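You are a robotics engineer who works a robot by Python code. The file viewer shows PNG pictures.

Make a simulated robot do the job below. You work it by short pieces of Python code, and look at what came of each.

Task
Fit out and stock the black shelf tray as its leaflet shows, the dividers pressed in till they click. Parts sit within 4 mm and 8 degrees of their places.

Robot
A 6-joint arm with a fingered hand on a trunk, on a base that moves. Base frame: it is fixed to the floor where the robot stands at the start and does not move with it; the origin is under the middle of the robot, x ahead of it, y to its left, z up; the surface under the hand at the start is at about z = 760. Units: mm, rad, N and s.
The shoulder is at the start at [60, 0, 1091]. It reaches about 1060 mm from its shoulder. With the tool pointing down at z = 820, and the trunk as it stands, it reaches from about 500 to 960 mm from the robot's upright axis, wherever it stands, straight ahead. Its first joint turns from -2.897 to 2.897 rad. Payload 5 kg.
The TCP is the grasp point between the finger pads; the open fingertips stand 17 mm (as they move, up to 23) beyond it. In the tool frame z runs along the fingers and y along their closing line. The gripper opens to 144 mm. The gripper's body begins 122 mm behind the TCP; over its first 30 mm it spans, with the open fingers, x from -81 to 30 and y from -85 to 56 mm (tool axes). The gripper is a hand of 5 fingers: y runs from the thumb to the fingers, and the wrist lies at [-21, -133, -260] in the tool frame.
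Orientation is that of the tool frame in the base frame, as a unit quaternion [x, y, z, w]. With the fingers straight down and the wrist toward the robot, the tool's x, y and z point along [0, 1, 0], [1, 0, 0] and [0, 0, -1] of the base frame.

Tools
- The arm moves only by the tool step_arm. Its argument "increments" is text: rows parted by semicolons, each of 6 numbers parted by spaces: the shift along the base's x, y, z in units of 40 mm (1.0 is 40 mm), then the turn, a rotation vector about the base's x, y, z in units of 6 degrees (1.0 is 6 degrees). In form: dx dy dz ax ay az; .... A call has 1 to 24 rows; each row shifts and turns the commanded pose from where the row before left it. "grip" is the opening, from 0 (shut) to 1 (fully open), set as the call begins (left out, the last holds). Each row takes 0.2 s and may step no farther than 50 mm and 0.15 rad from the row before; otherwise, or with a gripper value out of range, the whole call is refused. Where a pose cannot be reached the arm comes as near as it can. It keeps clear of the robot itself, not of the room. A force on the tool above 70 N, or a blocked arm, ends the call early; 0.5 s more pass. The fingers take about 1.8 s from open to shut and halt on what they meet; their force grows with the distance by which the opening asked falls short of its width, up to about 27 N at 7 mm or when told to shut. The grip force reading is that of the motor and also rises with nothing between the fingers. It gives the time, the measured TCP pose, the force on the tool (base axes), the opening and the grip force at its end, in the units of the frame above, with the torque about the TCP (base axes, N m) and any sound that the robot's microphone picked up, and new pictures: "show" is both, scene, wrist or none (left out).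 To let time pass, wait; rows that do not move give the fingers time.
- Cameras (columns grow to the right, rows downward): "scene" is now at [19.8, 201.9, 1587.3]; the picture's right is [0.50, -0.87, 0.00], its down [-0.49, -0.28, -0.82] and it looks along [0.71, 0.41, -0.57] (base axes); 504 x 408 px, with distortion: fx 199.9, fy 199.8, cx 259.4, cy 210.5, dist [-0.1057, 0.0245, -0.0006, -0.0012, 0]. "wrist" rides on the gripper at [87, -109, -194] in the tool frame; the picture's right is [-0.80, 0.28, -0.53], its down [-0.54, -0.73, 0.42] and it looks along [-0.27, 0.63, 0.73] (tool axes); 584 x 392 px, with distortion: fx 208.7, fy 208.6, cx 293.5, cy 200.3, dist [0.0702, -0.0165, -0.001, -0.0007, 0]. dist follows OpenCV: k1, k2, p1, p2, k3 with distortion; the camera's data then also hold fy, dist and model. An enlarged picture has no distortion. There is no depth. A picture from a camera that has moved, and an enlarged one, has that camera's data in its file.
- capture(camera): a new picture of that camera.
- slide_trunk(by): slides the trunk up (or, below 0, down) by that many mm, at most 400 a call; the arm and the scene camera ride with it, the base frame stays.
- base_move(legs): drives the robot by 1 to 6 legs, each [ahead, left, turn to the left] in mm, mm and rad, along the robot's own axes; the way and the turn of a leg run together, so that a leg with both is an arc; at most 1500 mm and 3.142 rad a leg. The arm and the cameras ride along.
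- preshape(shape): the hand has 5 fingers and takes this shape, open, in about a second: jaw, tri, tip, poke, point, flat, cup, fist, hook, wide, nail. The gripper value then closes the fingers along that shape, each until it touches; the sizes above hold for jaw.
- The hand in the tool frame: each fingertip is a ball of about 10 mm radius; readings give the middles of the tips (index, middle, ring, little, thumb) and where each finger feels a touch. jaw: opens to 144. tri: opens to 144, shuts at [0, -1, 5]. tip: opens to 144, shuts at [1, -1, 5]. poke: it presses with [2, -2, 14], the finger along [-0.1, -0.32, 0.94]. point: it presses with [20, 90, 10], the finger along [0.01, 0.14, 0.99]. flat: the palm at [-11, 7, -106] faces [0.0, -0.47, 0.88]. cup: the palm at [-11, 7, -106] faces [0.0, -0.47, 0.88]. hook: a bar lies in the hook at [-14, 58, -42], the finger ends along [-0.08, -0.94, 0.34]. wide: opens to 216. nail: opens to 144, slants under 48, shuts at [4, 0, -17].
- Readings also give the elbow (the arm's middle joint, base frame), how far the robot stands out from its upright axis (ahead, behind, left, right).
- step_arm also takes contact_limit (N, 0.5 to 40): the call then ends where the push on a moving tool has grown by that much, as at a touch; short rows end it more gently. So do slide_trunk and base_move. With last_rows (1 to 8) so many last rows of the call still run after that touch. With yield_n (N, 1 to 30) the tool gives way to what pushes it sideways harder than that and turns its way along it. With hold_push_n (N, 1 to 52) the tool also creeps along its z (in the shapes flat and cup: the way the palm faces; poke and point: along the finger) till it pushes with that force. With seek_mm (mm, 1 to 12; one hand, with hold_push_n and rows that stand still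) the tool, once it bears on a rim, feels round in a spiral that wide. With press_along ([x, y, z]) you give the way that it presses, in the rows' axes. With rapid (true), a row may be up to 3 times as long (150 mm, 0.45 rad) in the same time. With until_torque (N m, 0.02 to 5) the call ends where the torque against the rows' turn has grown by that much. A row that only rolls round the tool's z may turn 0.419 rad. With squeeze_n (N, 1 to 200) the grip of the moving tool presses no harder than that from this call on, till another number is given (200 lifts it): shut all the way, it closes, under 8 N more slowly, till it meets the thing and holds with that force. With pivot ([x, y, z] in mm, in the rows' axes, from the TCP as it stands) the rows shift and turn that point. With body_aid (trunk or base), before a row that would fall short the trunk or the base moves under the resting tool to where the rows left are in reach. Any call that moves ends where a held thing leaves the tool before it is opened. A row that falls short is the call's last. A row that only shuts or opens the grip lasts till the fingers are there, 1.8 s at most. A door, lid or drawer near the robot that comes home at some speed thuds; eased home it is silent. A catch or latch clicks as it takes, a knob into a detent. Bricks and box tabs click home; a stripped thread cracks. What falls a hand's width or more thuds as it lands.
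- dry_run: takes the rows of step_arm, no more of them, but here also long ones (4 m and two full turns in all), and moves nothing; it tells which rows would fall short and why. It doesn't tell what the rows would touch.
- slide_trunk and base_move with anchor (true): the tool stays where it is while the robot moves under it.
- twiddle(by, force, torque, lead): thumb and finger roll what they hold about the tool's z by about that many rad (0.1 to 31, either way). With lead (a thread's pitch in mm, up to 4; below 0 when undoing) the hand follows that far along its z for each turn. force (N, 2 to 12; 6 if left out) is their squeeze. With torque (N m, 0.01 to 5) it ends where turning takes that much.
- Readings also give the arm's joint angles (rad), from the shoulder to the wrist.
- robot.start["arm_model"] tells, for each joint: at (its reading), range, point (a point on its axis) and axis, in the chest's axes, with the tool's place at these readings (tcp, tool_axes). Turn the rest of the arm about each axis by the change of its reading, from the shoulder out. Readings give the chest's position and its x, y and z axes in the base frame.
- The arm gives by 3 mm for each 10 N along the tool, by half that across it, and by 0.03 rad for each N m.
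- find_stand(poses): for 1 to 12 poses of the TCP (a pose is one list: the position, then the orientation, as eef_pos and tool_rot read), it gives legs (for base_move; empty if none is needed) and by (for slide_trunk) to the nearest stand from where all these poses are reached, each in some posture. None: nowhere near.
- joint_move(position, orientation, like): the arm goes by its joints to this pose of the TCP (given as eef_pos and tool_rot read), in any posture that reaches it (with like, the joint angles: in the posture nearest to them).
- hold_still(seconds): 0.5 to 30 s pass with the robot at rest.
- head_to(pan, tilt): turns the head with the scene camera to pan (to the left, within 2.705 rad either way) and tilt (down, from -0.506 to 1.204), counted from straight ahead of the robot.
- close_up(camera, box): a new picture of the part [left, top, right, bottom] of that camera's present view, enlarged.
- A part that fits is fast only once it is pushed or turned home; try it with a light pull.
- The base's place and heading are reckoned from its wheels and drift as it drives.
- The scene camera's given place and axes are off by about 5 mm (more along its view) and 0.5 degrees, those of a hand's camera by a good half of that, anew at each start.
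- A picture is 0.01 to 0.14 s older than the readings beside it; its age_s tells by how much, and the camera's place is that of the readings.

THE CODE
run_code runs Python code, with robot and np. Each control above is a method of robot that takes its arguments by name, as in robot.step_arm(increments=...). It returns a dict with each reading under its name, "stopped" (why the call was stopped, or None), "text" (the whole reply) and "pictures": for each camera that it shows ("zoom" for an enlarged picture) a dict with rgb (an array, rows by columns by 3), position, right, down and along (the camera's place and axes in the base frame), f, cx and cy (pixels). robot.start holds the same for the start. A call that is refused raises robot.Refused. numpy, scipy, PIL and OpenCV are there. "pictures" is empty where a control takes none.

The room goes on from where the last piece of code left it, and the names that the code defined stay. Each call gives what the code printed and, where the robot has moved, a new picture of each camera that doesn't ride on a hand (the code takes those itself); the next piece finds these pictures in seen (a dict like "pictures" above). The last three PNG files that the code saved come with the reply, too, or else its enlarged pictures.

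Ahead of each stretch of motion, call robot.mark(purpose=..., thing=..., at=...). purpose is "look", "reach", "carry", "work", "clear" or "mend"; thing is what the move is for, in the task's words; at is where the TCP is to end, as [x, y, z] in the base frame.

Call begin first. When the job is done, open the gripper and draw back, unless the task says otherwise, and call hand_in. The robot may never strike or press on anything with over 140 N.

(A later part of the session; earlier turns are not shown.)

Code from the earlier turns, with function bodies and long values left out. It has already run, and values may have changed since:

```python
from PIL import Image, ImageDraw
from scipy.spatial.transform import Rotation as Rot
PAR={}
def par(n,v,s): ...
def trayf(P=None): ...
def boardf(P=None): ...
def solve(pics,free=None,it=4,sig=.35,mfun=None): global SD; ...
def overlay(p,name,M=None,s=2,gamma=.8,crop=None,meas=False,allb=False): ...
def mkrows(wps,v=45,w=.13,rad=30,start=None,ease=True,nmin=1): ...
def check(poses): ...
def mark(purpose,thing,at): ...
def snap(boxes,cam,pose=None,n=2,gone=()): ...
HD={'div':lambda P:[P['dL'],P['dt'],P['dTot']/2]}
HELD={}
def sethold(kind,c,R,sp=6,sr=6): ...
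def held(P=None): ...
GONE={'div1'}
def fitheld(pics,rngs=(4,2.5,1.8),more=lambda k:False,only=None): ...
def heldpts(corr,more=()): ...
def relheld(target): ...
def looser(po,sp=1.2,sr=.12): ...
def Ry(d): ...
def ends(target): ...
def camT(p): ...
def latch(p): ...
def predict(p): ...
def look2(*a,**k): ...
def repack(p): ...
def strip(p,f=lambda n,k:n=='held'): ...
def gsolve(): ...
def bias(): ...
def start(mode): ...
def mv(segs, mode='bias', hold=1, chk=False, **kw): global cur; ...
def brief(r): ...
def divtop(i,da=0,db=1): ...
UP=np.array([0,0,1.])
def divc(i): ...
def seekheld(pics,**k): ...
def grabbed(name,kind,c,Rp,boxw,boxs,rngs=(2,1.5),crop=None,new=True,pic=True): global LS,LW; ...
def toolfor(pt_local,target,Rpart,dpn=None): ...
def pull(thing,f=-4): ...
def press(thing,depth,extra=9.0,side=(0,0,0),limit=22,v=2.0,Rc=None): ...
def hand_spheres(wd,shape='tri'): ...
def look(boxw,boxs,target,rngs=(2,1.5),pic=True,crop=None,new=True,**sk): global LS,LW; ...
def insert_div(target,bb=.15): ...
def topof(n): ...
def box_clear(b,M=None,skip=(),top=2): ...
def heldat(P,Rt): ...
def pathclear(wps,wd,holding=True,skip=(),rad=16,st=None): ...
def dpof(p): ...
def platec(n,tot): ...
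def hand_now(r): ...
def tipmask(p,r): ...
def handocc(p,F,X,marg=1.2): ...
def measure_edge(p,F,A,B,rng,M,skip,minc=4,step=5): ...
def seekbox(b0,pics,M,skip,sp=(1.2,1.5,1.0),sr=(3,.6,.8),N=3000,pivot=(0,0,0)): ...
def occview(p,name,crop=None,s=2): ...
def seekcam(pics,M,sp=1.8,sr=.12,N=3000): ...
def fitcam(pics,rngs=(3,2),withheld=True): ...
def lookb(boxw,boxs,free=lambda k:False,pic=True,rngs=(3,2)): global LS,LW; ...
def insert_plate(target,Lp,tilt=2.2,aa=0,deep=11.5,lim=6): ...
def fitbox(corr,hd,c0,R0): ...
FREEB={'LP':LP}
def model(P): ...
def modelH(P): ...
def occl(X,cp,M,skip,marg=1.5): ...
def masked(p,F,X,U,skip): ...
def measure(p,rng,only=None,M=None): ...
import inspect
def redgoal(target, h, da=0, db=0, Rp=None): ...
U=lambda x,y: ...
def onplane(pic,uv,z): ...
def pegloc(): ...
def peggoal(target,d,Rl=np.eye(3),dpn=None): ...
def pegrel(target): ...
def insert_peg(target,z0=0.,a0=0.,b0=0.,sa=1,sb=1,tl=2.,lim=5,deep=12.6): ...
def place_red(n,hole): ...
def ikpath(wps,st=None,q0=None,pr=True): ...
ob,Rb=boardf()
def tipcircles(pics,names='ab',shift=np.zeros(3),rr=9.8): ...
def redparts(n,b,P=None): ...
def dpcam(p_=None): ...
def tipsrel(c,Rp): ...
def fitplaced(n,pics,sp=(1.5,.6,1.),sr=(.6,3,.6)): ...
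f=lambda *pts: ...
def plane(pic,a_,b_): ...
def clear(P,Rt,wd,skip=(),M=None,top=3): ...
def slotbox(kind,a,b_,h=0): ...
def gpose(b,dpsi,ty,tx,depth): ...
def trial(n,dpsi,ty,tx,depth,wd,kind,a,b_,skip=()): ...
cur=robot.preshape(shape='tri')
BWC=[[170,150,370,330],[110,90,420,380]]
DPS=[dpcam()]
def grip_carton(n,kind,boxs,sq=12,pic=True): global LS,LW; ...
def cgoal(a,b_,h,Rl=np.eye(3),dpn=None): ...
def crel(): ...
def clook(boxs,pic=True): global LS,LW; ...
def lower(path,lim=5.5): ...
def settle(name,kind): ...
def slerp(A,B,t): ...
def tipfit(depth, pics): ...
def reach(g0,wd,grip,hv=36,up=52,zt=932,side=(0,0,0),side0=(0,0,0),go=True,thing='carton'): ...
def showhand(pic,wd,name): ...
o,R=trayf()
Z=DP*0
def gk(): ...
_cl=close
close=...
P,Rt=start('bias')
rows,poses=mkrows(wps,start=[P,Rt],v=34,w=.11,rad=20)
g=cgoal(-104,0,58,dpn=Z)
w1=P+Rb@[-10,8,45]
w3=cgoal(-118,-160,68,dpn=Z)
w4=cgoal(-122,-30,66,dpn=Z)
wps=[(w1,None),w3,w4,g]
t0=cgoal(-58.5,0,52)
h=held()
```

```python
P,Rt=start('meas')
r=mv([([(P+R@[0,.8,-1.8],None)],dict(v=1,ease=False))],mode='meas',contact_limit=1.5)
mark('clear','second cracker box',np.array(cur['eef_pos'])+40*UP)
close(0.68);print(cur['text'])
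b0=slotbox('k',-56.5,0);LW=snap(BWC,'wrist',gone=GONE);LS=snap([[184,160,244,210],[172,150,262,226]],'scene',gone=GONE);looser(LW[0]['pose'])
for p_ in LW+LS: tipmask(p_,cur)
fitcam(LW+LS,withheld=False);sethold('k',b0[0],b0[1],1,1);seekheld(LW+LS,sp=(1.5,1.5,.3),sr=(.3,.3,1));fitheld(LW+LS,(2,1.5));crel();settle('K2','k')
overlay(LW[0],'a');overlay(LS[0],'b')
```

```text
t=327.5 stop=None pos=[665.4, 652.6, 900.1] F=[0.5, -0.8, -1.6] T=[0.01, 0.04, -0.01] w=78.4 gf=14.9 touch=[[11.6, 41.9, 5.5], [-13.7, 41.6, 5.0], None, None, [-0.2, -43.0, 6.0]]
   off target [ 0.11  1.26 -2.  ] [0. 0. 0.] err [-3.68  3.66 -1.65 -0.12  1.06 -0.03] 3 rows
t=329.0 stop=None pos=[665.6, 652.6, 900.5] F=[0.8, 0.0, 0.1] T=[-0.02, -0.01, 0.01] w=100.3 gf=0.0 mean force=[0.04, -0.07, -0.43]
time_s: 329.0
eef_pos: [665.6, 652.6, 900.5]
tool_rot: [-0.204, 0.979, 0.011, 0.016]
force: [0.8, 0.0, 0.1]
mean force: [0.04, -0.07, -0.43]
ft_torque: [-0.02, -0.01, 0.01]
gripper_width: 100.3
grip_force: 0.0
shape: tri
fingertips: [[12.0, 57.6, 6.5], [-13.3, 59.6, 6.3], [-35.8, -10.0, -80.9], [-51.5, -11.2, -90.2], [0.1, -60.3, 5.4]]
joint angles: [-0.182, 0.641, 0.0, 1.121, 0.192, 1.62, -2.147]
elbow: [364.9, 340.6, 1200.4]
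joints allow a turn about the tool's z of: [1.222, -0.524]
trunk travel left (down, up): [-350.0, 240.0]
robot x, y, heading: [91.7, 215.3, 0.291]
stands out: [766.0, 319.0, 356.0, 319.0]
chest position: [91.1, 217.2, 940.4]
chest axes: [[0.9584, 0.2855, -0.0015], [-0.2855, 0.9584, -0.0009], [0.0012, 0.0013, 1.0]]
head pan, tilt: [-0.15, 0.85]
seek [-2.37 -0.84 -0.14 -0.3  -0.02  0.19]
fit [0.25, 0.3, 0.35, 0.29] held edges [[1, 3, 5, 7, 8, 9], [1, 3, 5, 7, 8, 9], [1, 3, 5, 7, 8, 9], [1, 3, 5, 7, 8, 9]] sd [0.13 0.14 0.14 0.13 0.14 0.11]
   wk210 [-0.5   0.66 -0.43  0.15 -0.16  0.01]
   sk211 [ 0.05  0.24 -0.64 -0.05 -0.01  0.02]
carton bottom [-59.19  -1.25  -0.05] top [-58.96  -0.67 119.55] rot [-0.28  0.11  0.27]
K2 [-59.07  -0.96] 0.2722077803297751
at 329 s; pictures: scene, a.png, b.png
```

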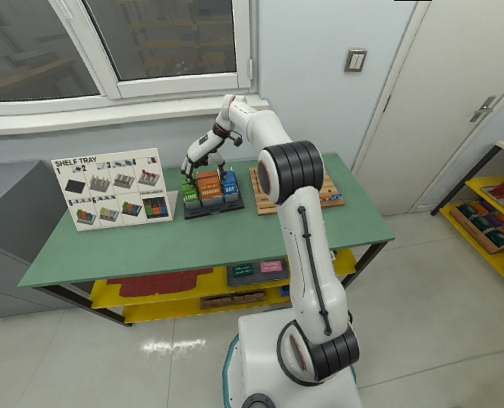

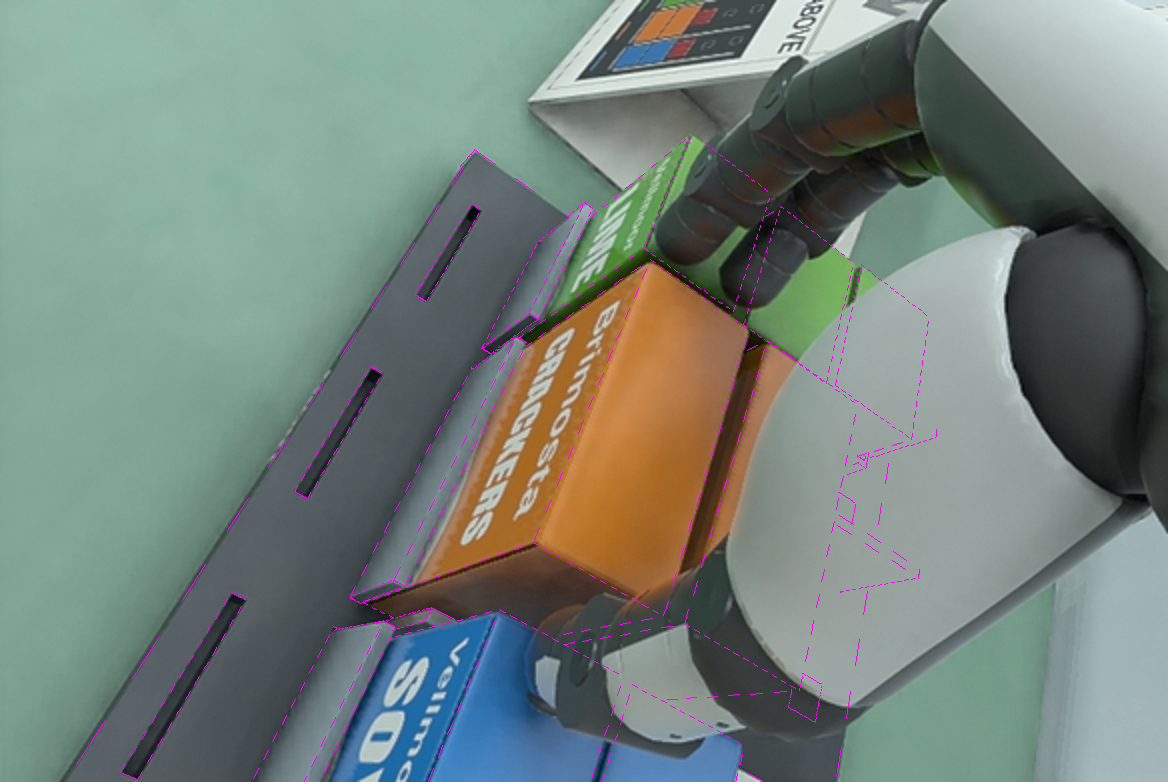

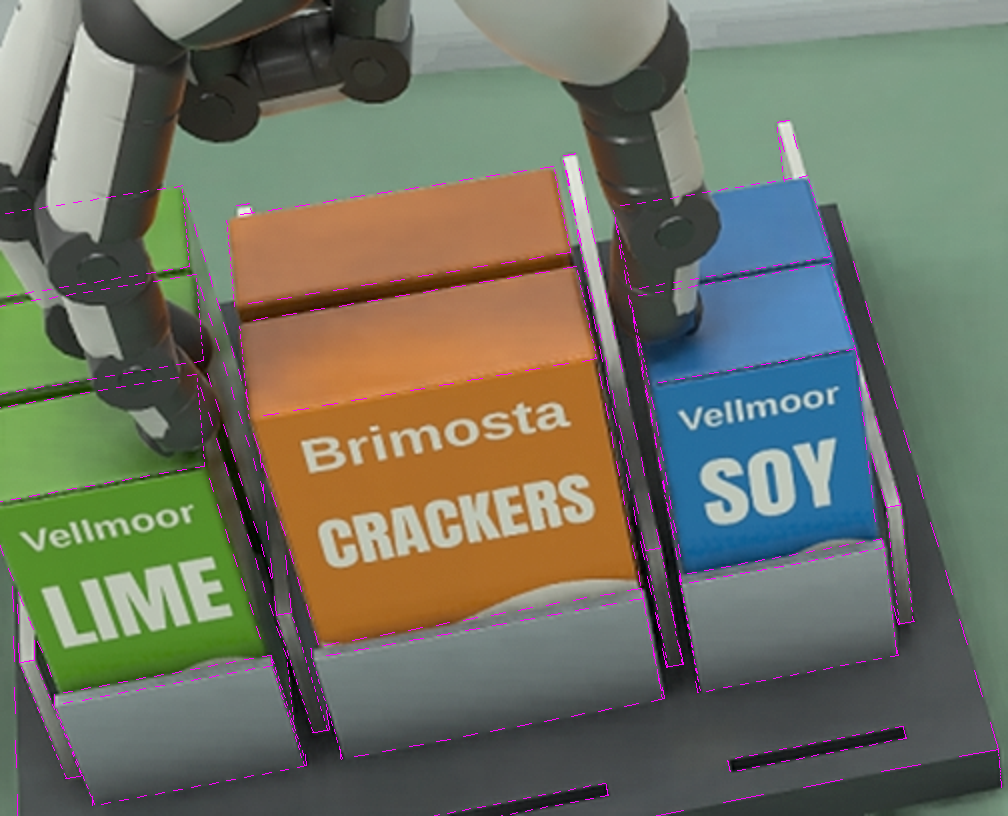

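```python
PAR['gTot']=44.2;HD['g']=lambda P:(P['gt'],P['gL'],P['gTot']/2)
_hs=hand_spheres;SHAPE=['tri']
def hand_spheres(wd,shape=None):
    if SHAPE[0]=='tri': return _hs(wd)
    hw=wd/2+10;k=hw-20;S=[]
    def chain(pts):
        for (a,ra),(b,rb) in zip(pts[:-1],pts[1:]):
            for t in np.linspace(0,1,5): S.append(np.r_[np.array(a)*(1-t)+np.array(b)*t,ra*(1-t)+rb*t])
    chain([((0,-hw-1,4),11),((1,-36-k*.72,-22),12.5),((3,-45-k*.45,-52),15),((5,-43-k*.3,-72),21),((6,-42-k*.15,-100),21),((8,-42,-128),18)])
    chain([((0,hw,5.5),10),((3,32+k*.9,-9),10.5),((7,44+k*.7,-32),12),((15,44,-100),12)])
    chain([((-13,-5,-66),10),((-13,12,-50),10),((-12,42,-52),11),((-11,48,-108),12)])
    S+=[np.r_[0,hw+6,12.5,4.5],np.r_[0,-hw-7,12,4.5]]
    return np.vstack([S,_hs(wd)[55:]])
M=model(PAR);o,R=trayf();ob,Rb=boardf()
print({n:(R.T@(M[n][0]-o),M[n][2]) for n in('gslot1','gslot2','gslot3')},M['tag2'],PAR['bT'])
SHAPE[0]='tip';sv=dict(FREEB)
for j in(1,2,3): FREEB[f'T{j}']=(M[f'gslot{j}'][0]+17.1*UP,R,np.array([1.95,24,17.1]),'plate')
for ty in(12,18,24):
  print('ty',ty)
  for j in(2,1,3):
    g=gpose(FREEB[f'T{j}'],-90,ty,-1.5,7.5);print(' ',j,clear(*g,56,skip=(f'T{j}',)),clear(g[0]+35*UP,g[1],56,skip=(f'T{j}',),top=1))
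    gb=gpose(M[f'tag{j}'],-90,ty,-1.5,7.5);ikpath([gb,g])
FREEB.clear();FREEB.update(sv);SHAPE[0]='tri'
```

```text
{'gslot1': (array([-112.34,   82.37,    0.  ]), array([ 2.34, 24.46,  0.  ])), 'gslot2': (array([-112.34,    0.  ,    0.  ]), array([ 2.34, 24.46,  0.  ])), 'gslot3': (array([-112.34,  -82.37,    0.  ]), array([ 2.34, 24.46,  0.  ]))} (array([736.43, 156.38, 788.06]), array([[ 0.96, -0.29,  0.  ],
       [ 0.29,  0.96,  0.  ],
       [ 0.  ,  0.  ,  1.  ]]), array([ 1.95, 24.01, 17.1 ]), 'plate') 13.406292993378885
ty 12
  2 [(2.0, 'T3', [3.0, 48.0, -9.0]), (4.2, 'T1', [0.0, -44.0, -9.0]), (14.2, 'tray', [0.0, -45.0, 12.0])] [(19.9, 'T1', [0.0, -45.0, 12.0])]
    [736. 155. 803.] err 205.1 [ 0.43  0.19  2.35 -2.38  0.38 -3.  ]
    [616. 631. 805.] err 194.8 [-0.71  0.39  2.2  -1.64  0.92 -3.  ]
  1 [(2.0, 'T2', [3.0, 48.0, -9.0]), (14.2, 'tray', [0.0, -45.0, 12.0]), (19.9, 'P2', [2.0, 46.0, -5.0])] [(20.6, 'T2', [0.0, 44.0, 12.0])]
    [719. 211. 803.] err 202.5 [ 0.29  0.18  2.42 -2.29  0.49 -3.  ]
    [584. 707. 805.] err 206.5 [-0.84  0.46  2.09 -1.54  0.96 -3.  ]
  3 [(4.2, 'T2', [0.0, -44.0, -9.0]), (14.2, 'tray', [0.0, -45.0, 12.0]), (19.1, 'P2', [0.0, -39.0, 4.0])] [(19.9, 'T2', [0.0, -45.0, 12.0])]
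    [752.  99. 803.] err 207.6 [ 0.56  0.23  2.27 -2.46  0.29 -3.  ]
    [648. 555. 805.] err 184.5 [-0.55  0.34  2.29 -1.76  0.86 -3.  ]
ty 18
  2 [(1.9, 'T3', [3.0, 48.0, -9.0]), (4.1, 'T1', [0.0, -44.0, -9.0]), (14.4, 'tray', [0.0, -45.0, 12.0])] [(20.0, 'T1', [0.0, -45.0, 12.0])]
    [735. 155. 802.] err 180.6 [ 0.4   0.19  2.36 -2.34  0.43 -3.  ]
    [615. 631. 805.] err 169.0 [-0.73  0.4   2.18 -1.64  0.97 -3.  ]
  1 [(1.9, 'T2', [3.0, 48.0, -9.0]), (14.4, 'tray', [0.0, -45.0, 12.0]), (20.3, 'P2', [0.0, 38.0, 6.0])] [(20.7, 'T2', [0.0, 44.0, 12.0])]
    [718. 211. 802.] err 178.1 [ 0.26  0.17  2.42 -2.25  0.53 -3.  ]
    [583. 707. 805.] err 181.2 [-0.85  0.47  2.07 -1.55  1.02 -3.  ]
  3 [(4.1, 'T2', [0.0, -44.0, -9.0]), (14.4, 'tray', [0.0, -45.0, 12.0]), (19.1, 'P2', [0.0, -39.0, 4.0])] [(20.0, 'T2', [0.0, -45.0, 12.0])]
    [752.  99. 802.] err 183.8 [ 0.53  0.22  2.28 -2.41  0.34 -3.  ]
    [647. 555. 805.] err 158.3 [-0.57  0.34  2.27 -1.75  0.9  -3.  ]
ty 24
  2 [(1.9, 'T3', [3.0, 48.0, -9.0]), (4.2, 'T1', [0.0, -44.0, -9.0]), (14.8, 'tray', [0.0, -45.0, 12.0])] [(20.3, 'T1', [0.0, -45.0, 12.0])]
    [735. 155. 802.] err 156.7 [ 0.37  0.18  2.36 -2.3   0.48 -3.  ]
    [615. 631. 804.] err 143.3 [-0.75  0.4   2.16 -1.65  1.02 -3.  ]
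  1 [(1.9, 'T2', [3.0, 48.0, -9.0]), (14.8, 'tray', [0.0, -45.0, 12.0]), (20.3, 'P2', [0.0, 38.0, 6.0])] [(20.9, 'T2', [0.0, 44.0, 12.0])]
    [718. 211. 802.] err 153.6 [ 0.23  0.16  2.42 -2.22  0.58 -3.  ]
    [583. 707. 804.] err 156.1 [-0.87  0.48  2.04 -1.57  1.08 -3.  ]
  3 [(4.2, 'T2', [0.0, -44.0, -9.0]), (14.8, 'tray', [0.0, -45.0, 12.0]), (19.1, 'P2', [0.0, -39.0, 4.0])] [(20.3, 'T2', [0.0, -45.0, 12.0])]
    [752.  99. 802.] err 160.1 [ 0.5   0.22  2.28 -2.37  0.38 -3.  ]
    [647. 555. 804.] err 132.2 [-0.59  0.34  2.26 -1.75  0.96 -3.  ]
at 329 s; pictures: none, as the robot has not moved
```

```python
g0=gpose(M['tag2'],0,0,-3,9)
q1,_=ikpath([(g0[0]+100*UP,g0[1]),g0])
for ty in(16,):
  for j in(2,1,3):
    gb=gpose(M[f'tag{j}'],-90,ty,-1.5,7.5);g=gpose((M[f'gslot{j}'][0]+17.1*UP,R,np.array([1.95,24,17.1])),-90,ty,-1.5,7.5)
    ikpath([gb,g,(g[0]+50*UP,g[1])],st=list(g0),q0=q1)
DP=np.mean(DPS[-6:],0);print(DP,clear(*g0,20,skip=('tag2',)))
P,Rt=start('bias');hov=g0[0]-DP+36*UP
w1=P+30*UP+R@[-6,0,0];w2=P+R@[-70,-120,28];w3=hov+Rb@[0,30,34]
wps=[(w1,None),(w2,slerp(Rt,g0[1],.25)),(w3,g0[1]),(hov,g0[1])]
pathclear([(w+DP,r_) for w,r_ in wps],100,holding=False,rad=22,st=[P+DP,Rt])
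rows,poses=mkrows(wps,start=[P,Rt],v=44,w=.135,rad=22);print(len(rows));check(poses)
```

```text
[737. 157. 901.] err 0.0 [ 0.59  0.13  1.86  0.45  0.75 -1.21]
    [737. 157. 801.] err 0.0 [ 0.59  0.25  1.97  0.77  0.55 -1.46]
    [735. 155. 802.] err 0.0 [ 0.23  0.23  2.03 -1.22  0.84  1.95]
    [615. 631. 805.] err 0.0 [-0.69  0.55  1.56 -1.19  1.58  2.07]
    [615. 631. 855.] err 0.0 [-0.69  0.49  1.51 -1.21  1.68  1.96]
    [719. 211. 802.] err 0.0 [ 0.1   0.21  2.06 -1.23  0.93  2.01]
    [583. 707. 805.] err 0.0 [-0.8   0.68  1.34 -1.21  1.74  2.02]
    [583. 707. 855.] err 0.0 [-0.8   0.63  1.29 -1.25  1.84  1.92]
    [752.  99. 802.] err 0.0 [ 0.35  0.27  1.98 -1.2   0.76  1.88]
    [648. 555. 805.] err 0.0 [-0.57  0.45  1.72 -1.19  1.43  2.09]
    [648. 555. 855.] err 0.0 [-0.57  0.38  1.67 -1.2   1.53  1.97]
[ 2.12  1.3  -3.73] [(13.7, 'board', [0.0, -21.0, 5.0]), (18.7, 'tag3', [-13.0, 20.0, 6.0]), (19.4, 'tag1', [12.0, 20.0, 6.0])]
hand [(8.9, 'K2'), (13.2, 'S1'), (14.4, 'K1'), (15.2, 'L3')] part []
16
ik err 0.0 min [-0.17  0.08  1.14  0.2   0.62 -2.14] max [ 0.59  0.6   1.96  0.62  1.62 -1.23] step [0.07 0.12 0.17 0.06 0.1  0.1 ]
at 329 s; pictures: none, as the robot has not moved
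```

```python
w1=P+36*UP+R@[-4,0,0];w2=P+R@[-70,-120,34]
wps=[(w1,None),(w2,slerp(Rt,g0[1],.25)),(w3,g0[1]),(hov,g0[1])]
mark('reach','crackers price tag',g0[0]-DP)
r=mv([(wps,dict(v=44,w=.135,rad=22))],chk=True)
BWT=[[205,200,320,300],[110,110,340,340]]
dp=lookb([[190,190,320,310],[110,110,340,340]],[[296,180,346,214]],free=lambda k:k in('tag2a','tag2b'))
print(PAR['tag2a'],PAR['tag2b'],dpcam());tipsrel(topof('tag2'),Rb)
```

```text
ik err 0.0 min [-0.18  0.08  1.12  0.19  0.62 -2.14] max [ 0.59  0.61  1.96  0.62  1.64 -1.23] step [0.07 0.12 0.17 0.06 0.1  0.1 ]
t=333.3 stop=None pos=[735.7, 157.5, 841.4] F=[-0.1, 1.1, 0.6] T=[-0.01, 0.01, -0.02] w=99.6 gf=0.0
   off target [0.69 2.21 0.46] [0.62 1.04 0.51] err [-3.27  5.38  1.    0.96  0.13  0.19] 17 rows
fit [0.11, 0.16, 0.2] [ 0.78 -0.62  0.94 -0.12  0.12  0.1 ] dp [ 0.46 -0.79  0.75]
-135.63316424473612 -103.45521470719349 [ 1.2  -1.41 -4.49]
index [59.66 11.49 28.28]
middle [ 60.39 -13.2   27.52]
thumb [-59.19  -1.01  24.67]
at 333 s; pictures: scene, a.png, b.png
```

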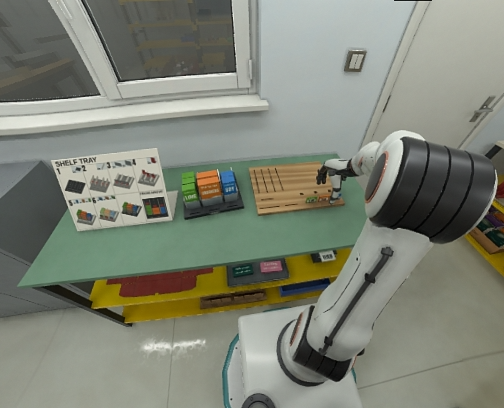

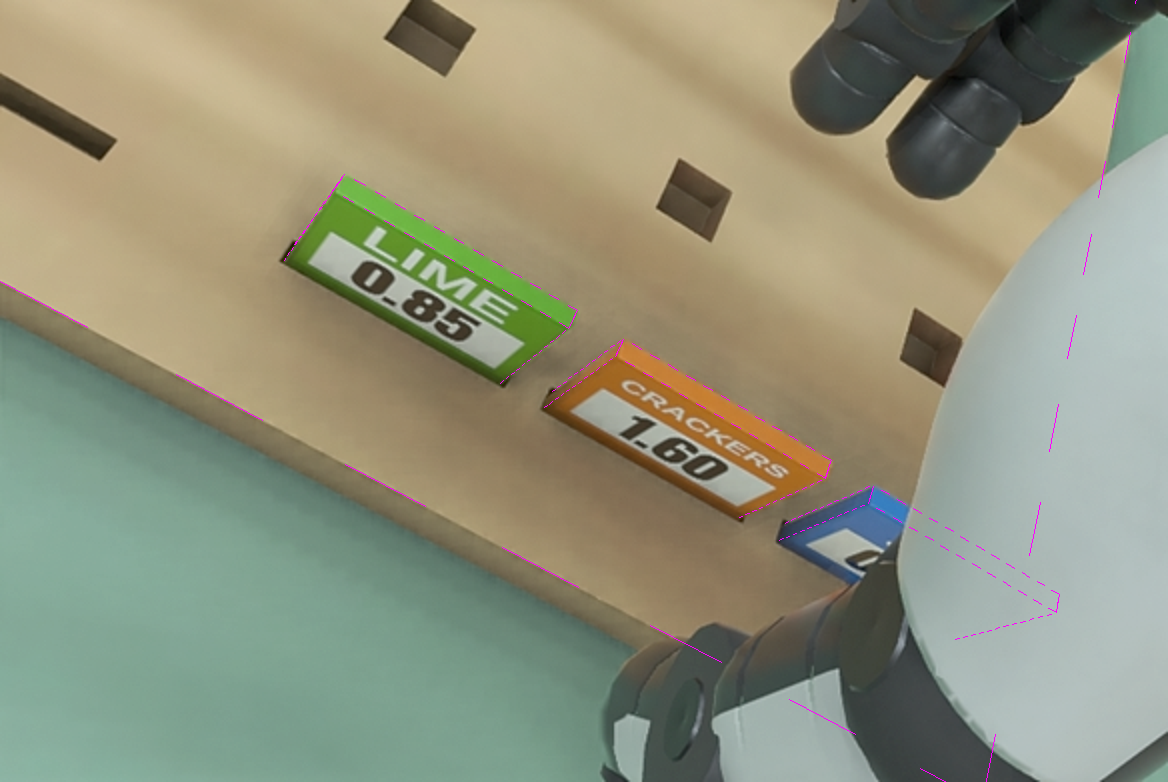

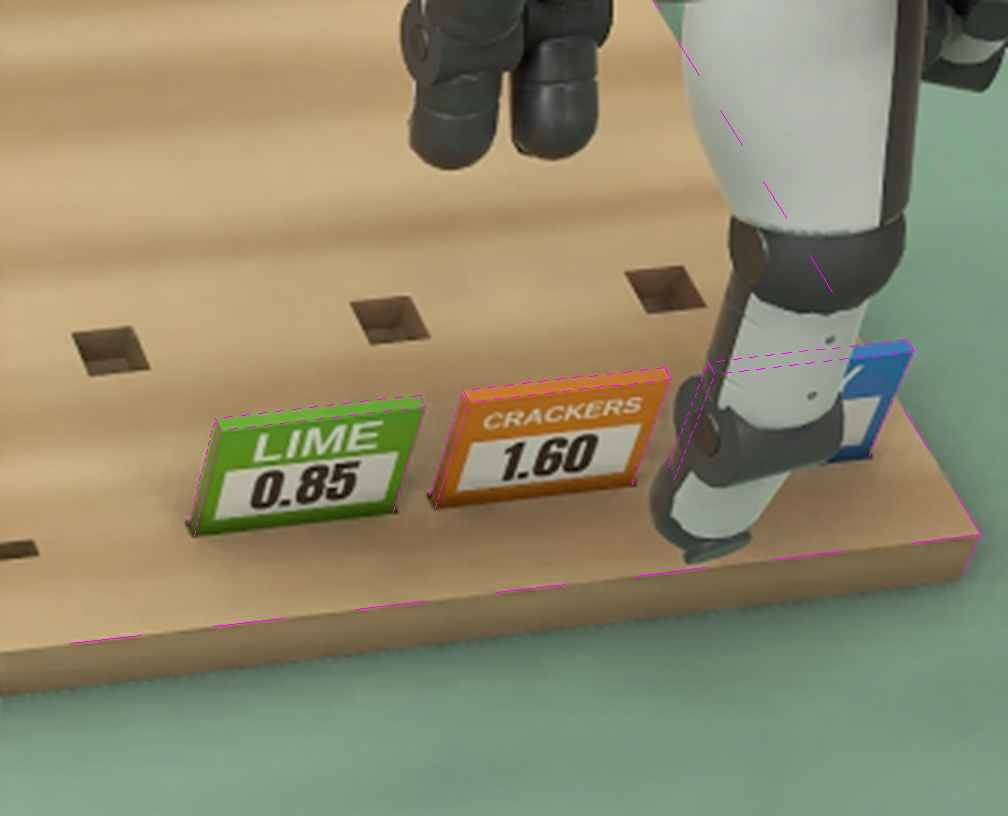

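```python
par('spa',-135.56,1.);par('spb',45.18,1.5);par('spl',28.8,1.5);par('spw',2.4,.5)
_m2=model
def model(P):
    M=_m2(P);ob,Rb=boardf(P);M['spare']=(ob+Rb@[P['spa'],P['spb'],0],Rb,np.array([P['spw'],P['spl'],0.]),'hole');return M
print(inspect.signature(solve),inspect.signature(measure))
a_=snap([[150,190,250,258]],'wrist',pose=LW[0]['pose'],gone=GONE);b_=snap([[268,186,314,218]],'scene',pose=LS[0]['pose'],gone=GONE)
for p_ in a_+b_: tipmask(p_,cur)
pics=LW+LS+a_+b_;poses={p_['pose'] for p_ in pics}
for rng in(4,2):
    for p_ in pics: measure(p_,rng,M=model(PAR))
    e=solve(pics,free=lambda k:k in('spa','spb','spl','spw') or (k.startswith('p_') and k[2:-2] in poses),mfun=model,it=3)
print(e,[PAR[k] for k in('spa','spb','spl','spw')]);overlay(a_[0],'a',M=model(PAR));overlay(b_[0],'b',M=model(PAR))
```

```text
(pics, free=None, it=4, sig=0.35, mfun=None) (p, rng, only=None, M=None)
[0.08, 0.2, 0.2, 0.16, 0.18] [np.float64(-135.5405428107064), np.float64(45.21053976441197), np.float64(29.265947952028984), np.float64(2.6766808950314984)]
at 333 s; pictures: a.png, b.png
```

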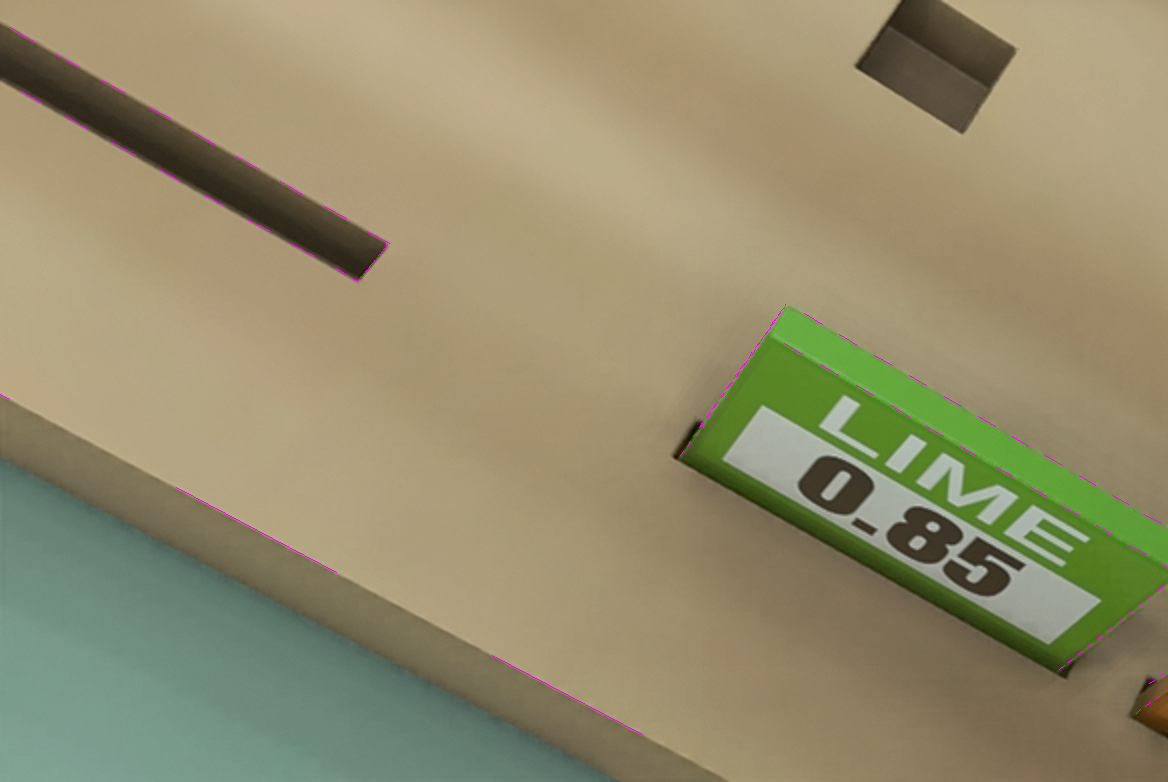

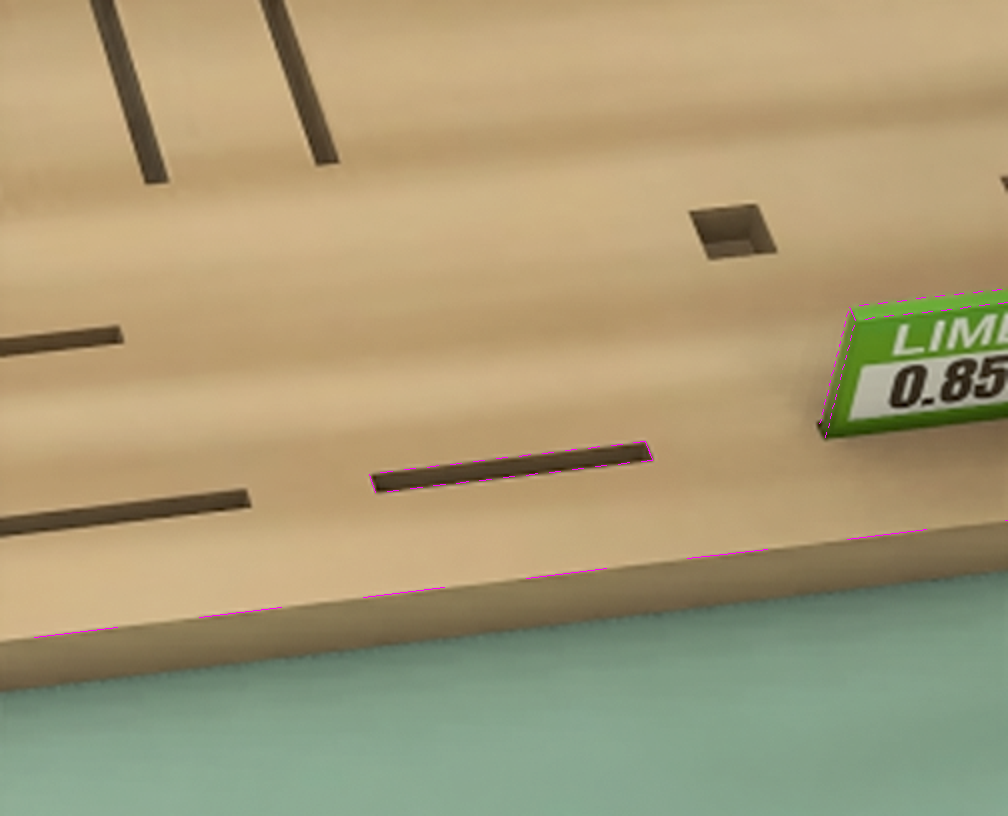

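```python
g0=gpose(model(PAR)['tag2'],0,0,-3,10);tg=g0[0]-dpcam()
r=mv([([(tg+24*UP,g0[1])],dict(v=4,ease=False)),([(tg,g0[1])],dict(v=9))],mode='meas',hold=0,grip=0.13)
close(0.0,squeeze_n=18);print(cur['fingertips'])
b=model(PAR)['tag2']
grabbed('tag2','g',b[0]-5*UP,b[1],BWT,[[296,180,346,214]]);h=held();tipsrel(h[0]+h[1][:,2]*h[2][2],h[1])
```

```text
t=335.4 stop=None pos=[735.0, 155.5, 804.7] F=[0.2, 1.4, -0.6] T=[0.01, -0.05, 0.0] w=18.6 gf=0.1
   off target [-0.85 -2.47  0.15] [ 0.01 -0.19 -0.5 ] err [-4.12  2.91  1.15  0.97 -0.07 -0.29] 8 rows
t=336.9 stop=None pos=[735.6, 156.1, 804.5] F=[0.0, -0.5, -0.6] T=[0.03, -0.03, 0.02] w=0.7 gf=17.1 mean force=[-0.29, -0.02, 0.26] touch=[[12.8, 2.2, 5.2], [-13.1, 3.1, 5.5], None, None, [-0.4, -2.4, 3.9]]
[[13.0, 9.3, 4.8], [-12.4, 8.4, 5.1], [-35.5, -10.4, -85.0], [-51.0, -9.7, -93.2], [0.1, -10.6, 4.1]]
seek [ 1.13 -0.34 -0.56  0.87  2.01  0.21]
fit [0.19, 0.11, 0.22] held edges [[3, 5, 7, 9, 11], [5, 7, 9, 11], [5, 7, 9, 11]] sd [0.51 0.18 0.51 0.28 1.02 0.46]
   sk215 [-0.1   0.02  0.03 -0.    0.02  0.01]
   wk214 [ 1.62 -1.42 -0.54 -0.17  0.03  0.  ]
held moved [ 0.99 -0.58  0.29] [-0.08  0.54 -1.  ] in tool [ 1.89 -0.3  20.71] dp [ 1.52 -1.98 -0.45]
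index [ 9.14 12.25 -9.53]
middle [  8.49 -13.16  -9.9 ]
thumb [-10.65  -0.82 -10.13]
at 337 s; pictures: scene, a.png, b.png
```

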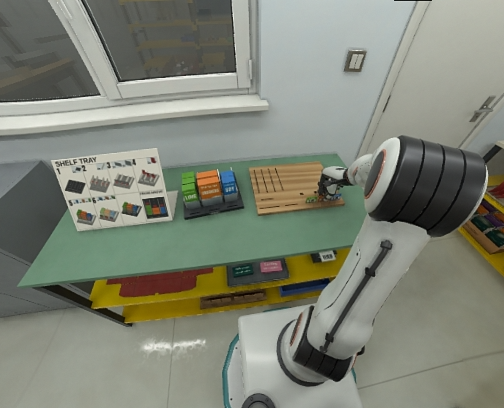

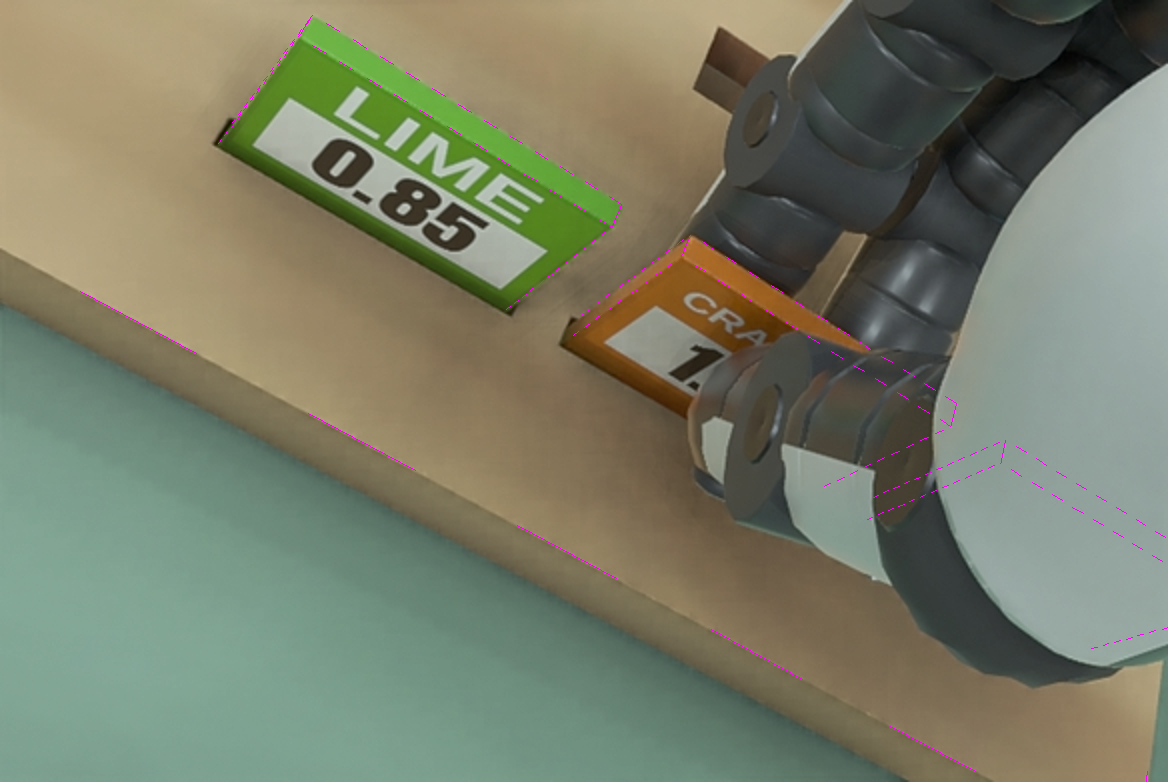

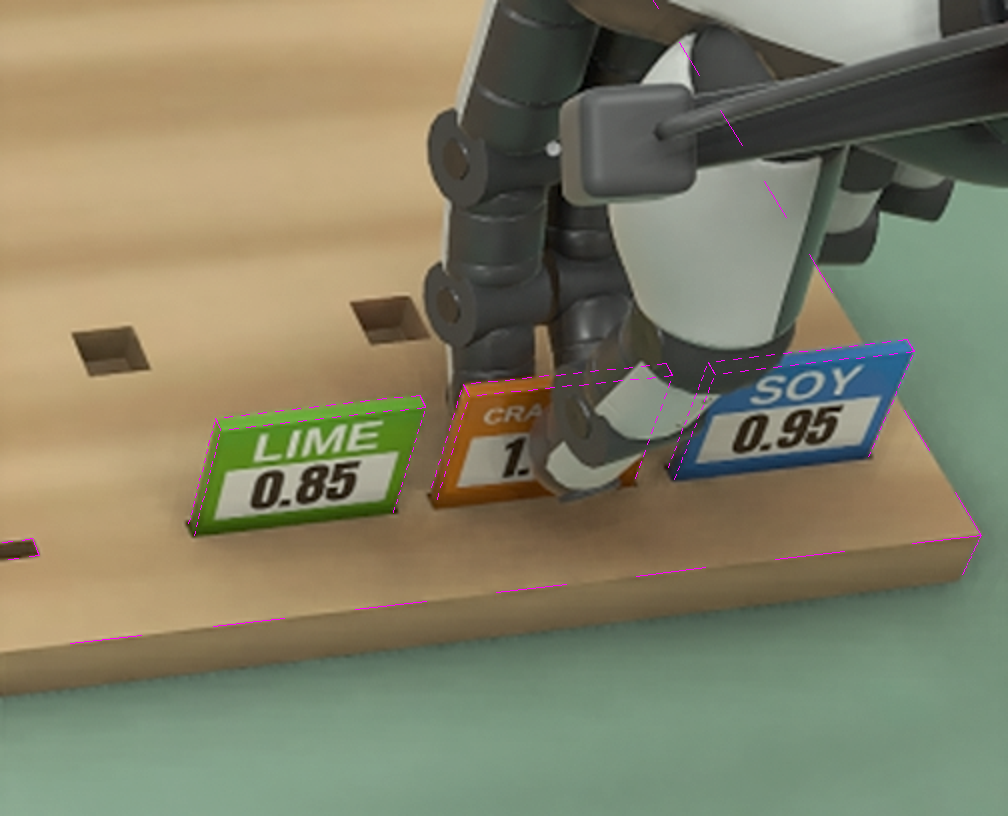

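```python
def sgoal(slot,d,Rl=np.eye(3),pt=(0,0,-1),dpn=None):
    s=model(PAR)[slot];return toolfor(pt,s[0]+s[1]@np.array(d,float),s[1]@Rl,dpn=dpn)
def srel(slot):
    s=model(PAR)[slot];h=held()
    print('rel',slot,[np.round(s[1].T@(h[0]+h[1]@(np.array(l)*h[2])-s[0]),2).tolist() for l in((0,1,-1),(0,0,-1),(0,-1,-1))],'rot',np.degrees(Rot.from_matrix(s[1].T@h[1]).as_rotvec()))
def tlook(slot,boxs,boxw=None,pic=True,sp=(1.5,1.2,1.2),sr=(1.2,3,1.5),spf=None):
    global LW,LS
    LW=snap(BWT if boxw is None else boxw,'wrist',gone=GONE);LS=snap(boxs,'scene',gone=GONE) if boxs else []
    po=LW[0]['pose'];looser(po)
    for p in LW+LS: tipmask(p,cur)
    fitcam(LW+LS);predict(LW[0])
    if spf is None: seekheld(LW+LS,sp=sp,sr=sr)
    else: h=held();sethold('g',h[0],h[1],*spf)
    fitheld(LW+LS,(2,1.5));old=HELD['inc'];latch(LW[0]);srel(slot);DPS.append(dpcam())
    print('   moved in hand',old[1].T@(HELD['inc'][0]-old[0]),np.degrees(Rot.from_matrix(old[1].T@HELD['inc'][1]).as_rotvec()))
    if pic:
        overlay(LW[0],'a',M=modelH(PAR),gamma=.7)
        if LS: overlay(LS[0],'b',M=modelH(PAR),gamma=.7)
    else: Image.new('RGB',(8,8)).save('z.png')
P,Rt=start('meas');g=sgoal('spare',[0,1,6],dpn=Z)
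mark('carry','crackers price tag to a spare slot, to free the tags\' ends',g[0]-16*UP)
r=mv([([(P+14*UP,None)],dict(v=5,ease=False))],mode='meas',hold=0,contact_limit=7);assert not r['stopped']
P,Rt=start('bias');w1=P+46*UP;w2=g[0]+Rb@[0,-22,44]
wps=[(w1,None),(w2,g[1]),g];pathclear(wps,2,rad=12)
r=mv([(wps,dict(v=28,rad=12))],chk=True)
tlook('spare',[[268,178,314,214],[250,170,330,228]])
```

```text
t=337.9 stop=None pos=[736.1, 156.5, 819.1] F=[-0.2, -0.1, -0.3] T=[0.02, 0.0, 0.0] w=0.8 gf=18.1 touch=[[12.1, 1.5, 4.7], [-13.2, 2.5, 4.9], None, None, [-1.9, -2.1, 4.0]]
   off target [0.5 0.4 0.6] [0. 0. 0.] err [-3.02  3.91  1.55  0.97 -0.07 -0.29] 3 rows
hand [(18.7, 'tag3'), (19.4, 'tag1'), (32.5, 'board'), (193.8, 'tray')] part [(6.0, 'board'), (8.3, 'tag1'), (12.3, 'tag3'), (186.5, 'tray')]
ik err 0.0 min [ 0.29  0.02  1.93  0.5   0.34 -1.34] max [ 0.58  0.2   2.18  0.65  0.65 -0.97] step [0.06 0.04 0.04 0.09 0.07 0.08]
t=340.0 stop=None pos=[694.2, 298.8, 819.2] F=[0.1, 0.8, 0.4] T=[-0.02, 0.0, -0.04] w=0.8 gf=18.2 touch=[[12.0, 2.1, 5.4], [-12.5, 2.6, 4.5], None, None, [-0.6, -1.8, 4.1]]
   off target [ 1.39  1.16 -0.54] [ 0.23 -0.01 -0.16] err [-2.3   4.79  0.05  1.06  0.35 -0.34] 10 rows
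seek [-1.05  0.29  1.57  0.11  0.49  0.05]
fit [0.17, 0.15, 0.28, 0.56] held edges [[2, 4, 5, 7, 9, 11], [4, 5, 7, 9, 11], [4, 5, 7, 8, 9, 11], [4, 5, 7, 8, 9, 11]] sd [0.3  0.07 0.37 0.15 0.15 0.2 ]
   sk217 [ 0.14  0.08  0.01 -0.02  0.01  0.02]
   wk216 [-0.13  0.51 -0.83 -0.12  0.1  -0.02]
rel spare [[1.09, 24.51, 6.51], [1.05, 0.5, 6.38], [1.01, -23.51, 6.25]] rot [ 0.3   0.39 -0.09]
   moved in hand [-1.    0.29  1.44] [0.19 0.57 0.12]
at 340 s; pictures: scene, a.png, b.png
```

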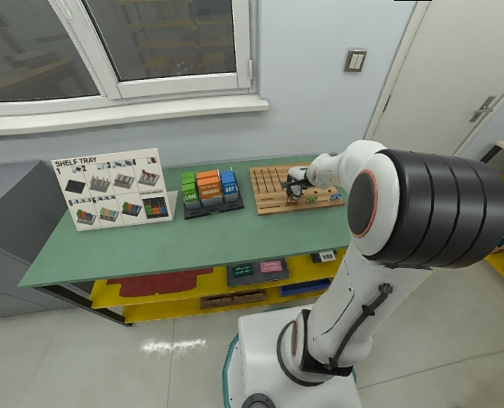

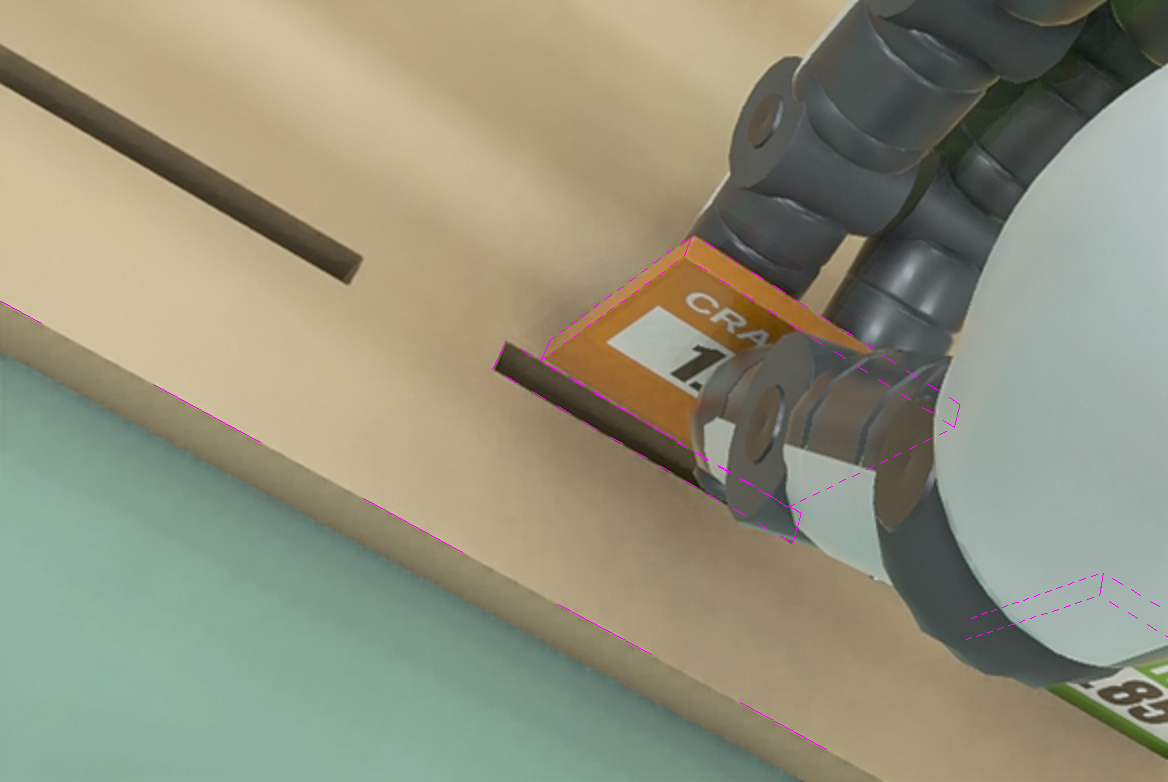

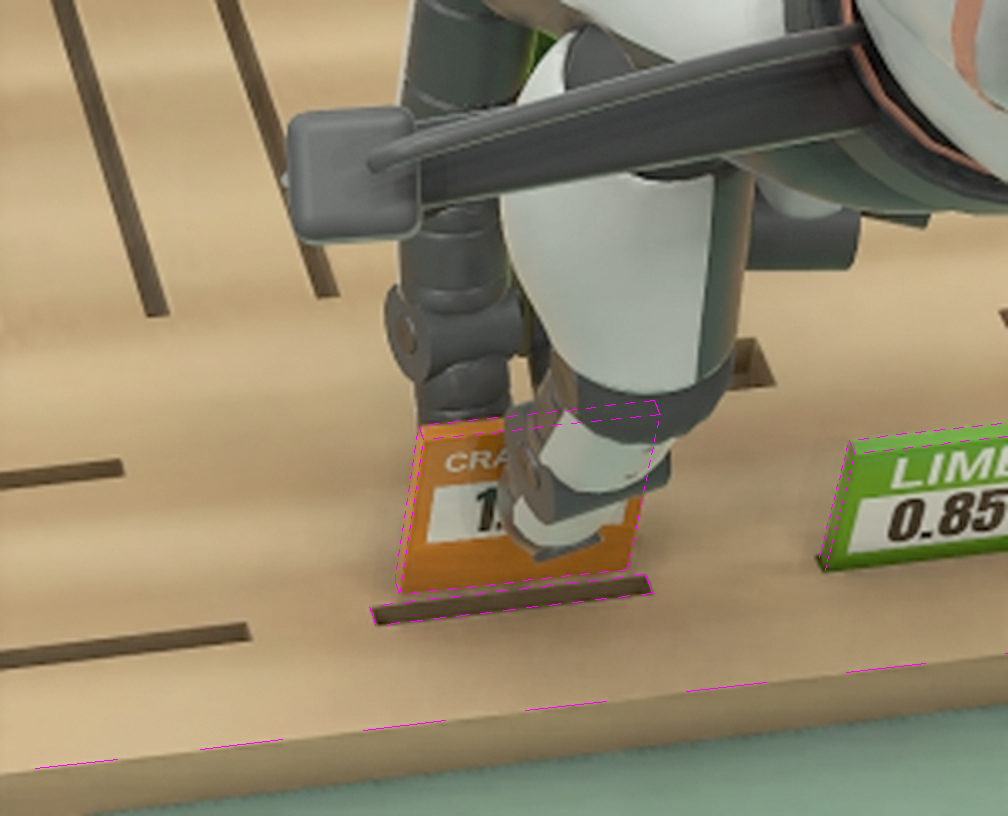

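```python
t=sgoal('spare',[0,1,2.0])
r=mv([([t],dict(v=2.4,ease=False))],mode='meas')
tlook('spare',[[268,178,314,214],[250,170,330,228]])
```

```text
t=341.1 stop=None pos=[691.8, 298.3, 815.4] F=[-0.3, 0.1, 0.1] T=[-0.05, -0.01, -0.02] w=0.8 gf=18.6 touch=[[11.9, 2.2, 6.0], [-12.7, 2.0, 4.1], None, None, [-0.4, -2.1, 4.2]]
   off target [-0.92 -0.81  0.58] [-0.3  -0.19 -0.02] err [-3.22  3.98  0.63  0.77  0.17 -0.35] 3 rows
seek [-0.22 -0.   -0.74  0.39  1.8  -0.04]
fit [0.18, 0.13, 0.31, 0.38] held edges [[4, 5, 7, 9, 11], [4, 5, 7, 9, 11], [4, 5, 7, 8, 9, 11], [4, 5, 7, 8, 9, 11]] sd [0.37 0.08 0.44 0.16 0.17 0.21]
   wk218 [ 0.01  0.16 -1.4  -0.11  0.06  0.01]
   sk219 [ 0.1   0.08 -0.08 -0.04  0.01  0.03]
rel spare [[-1.55, 24.2, 1.38], [-1.47, 0.19, 1.13], [-1.4, -23.82, 0.89]] rot [0.58 1.84 0.19]
   moved in hand [ 0.17 -0.02 -1.24] [0.78 1.77 0.26]
at 341 s; pictures: scene, a.png, b.png
```

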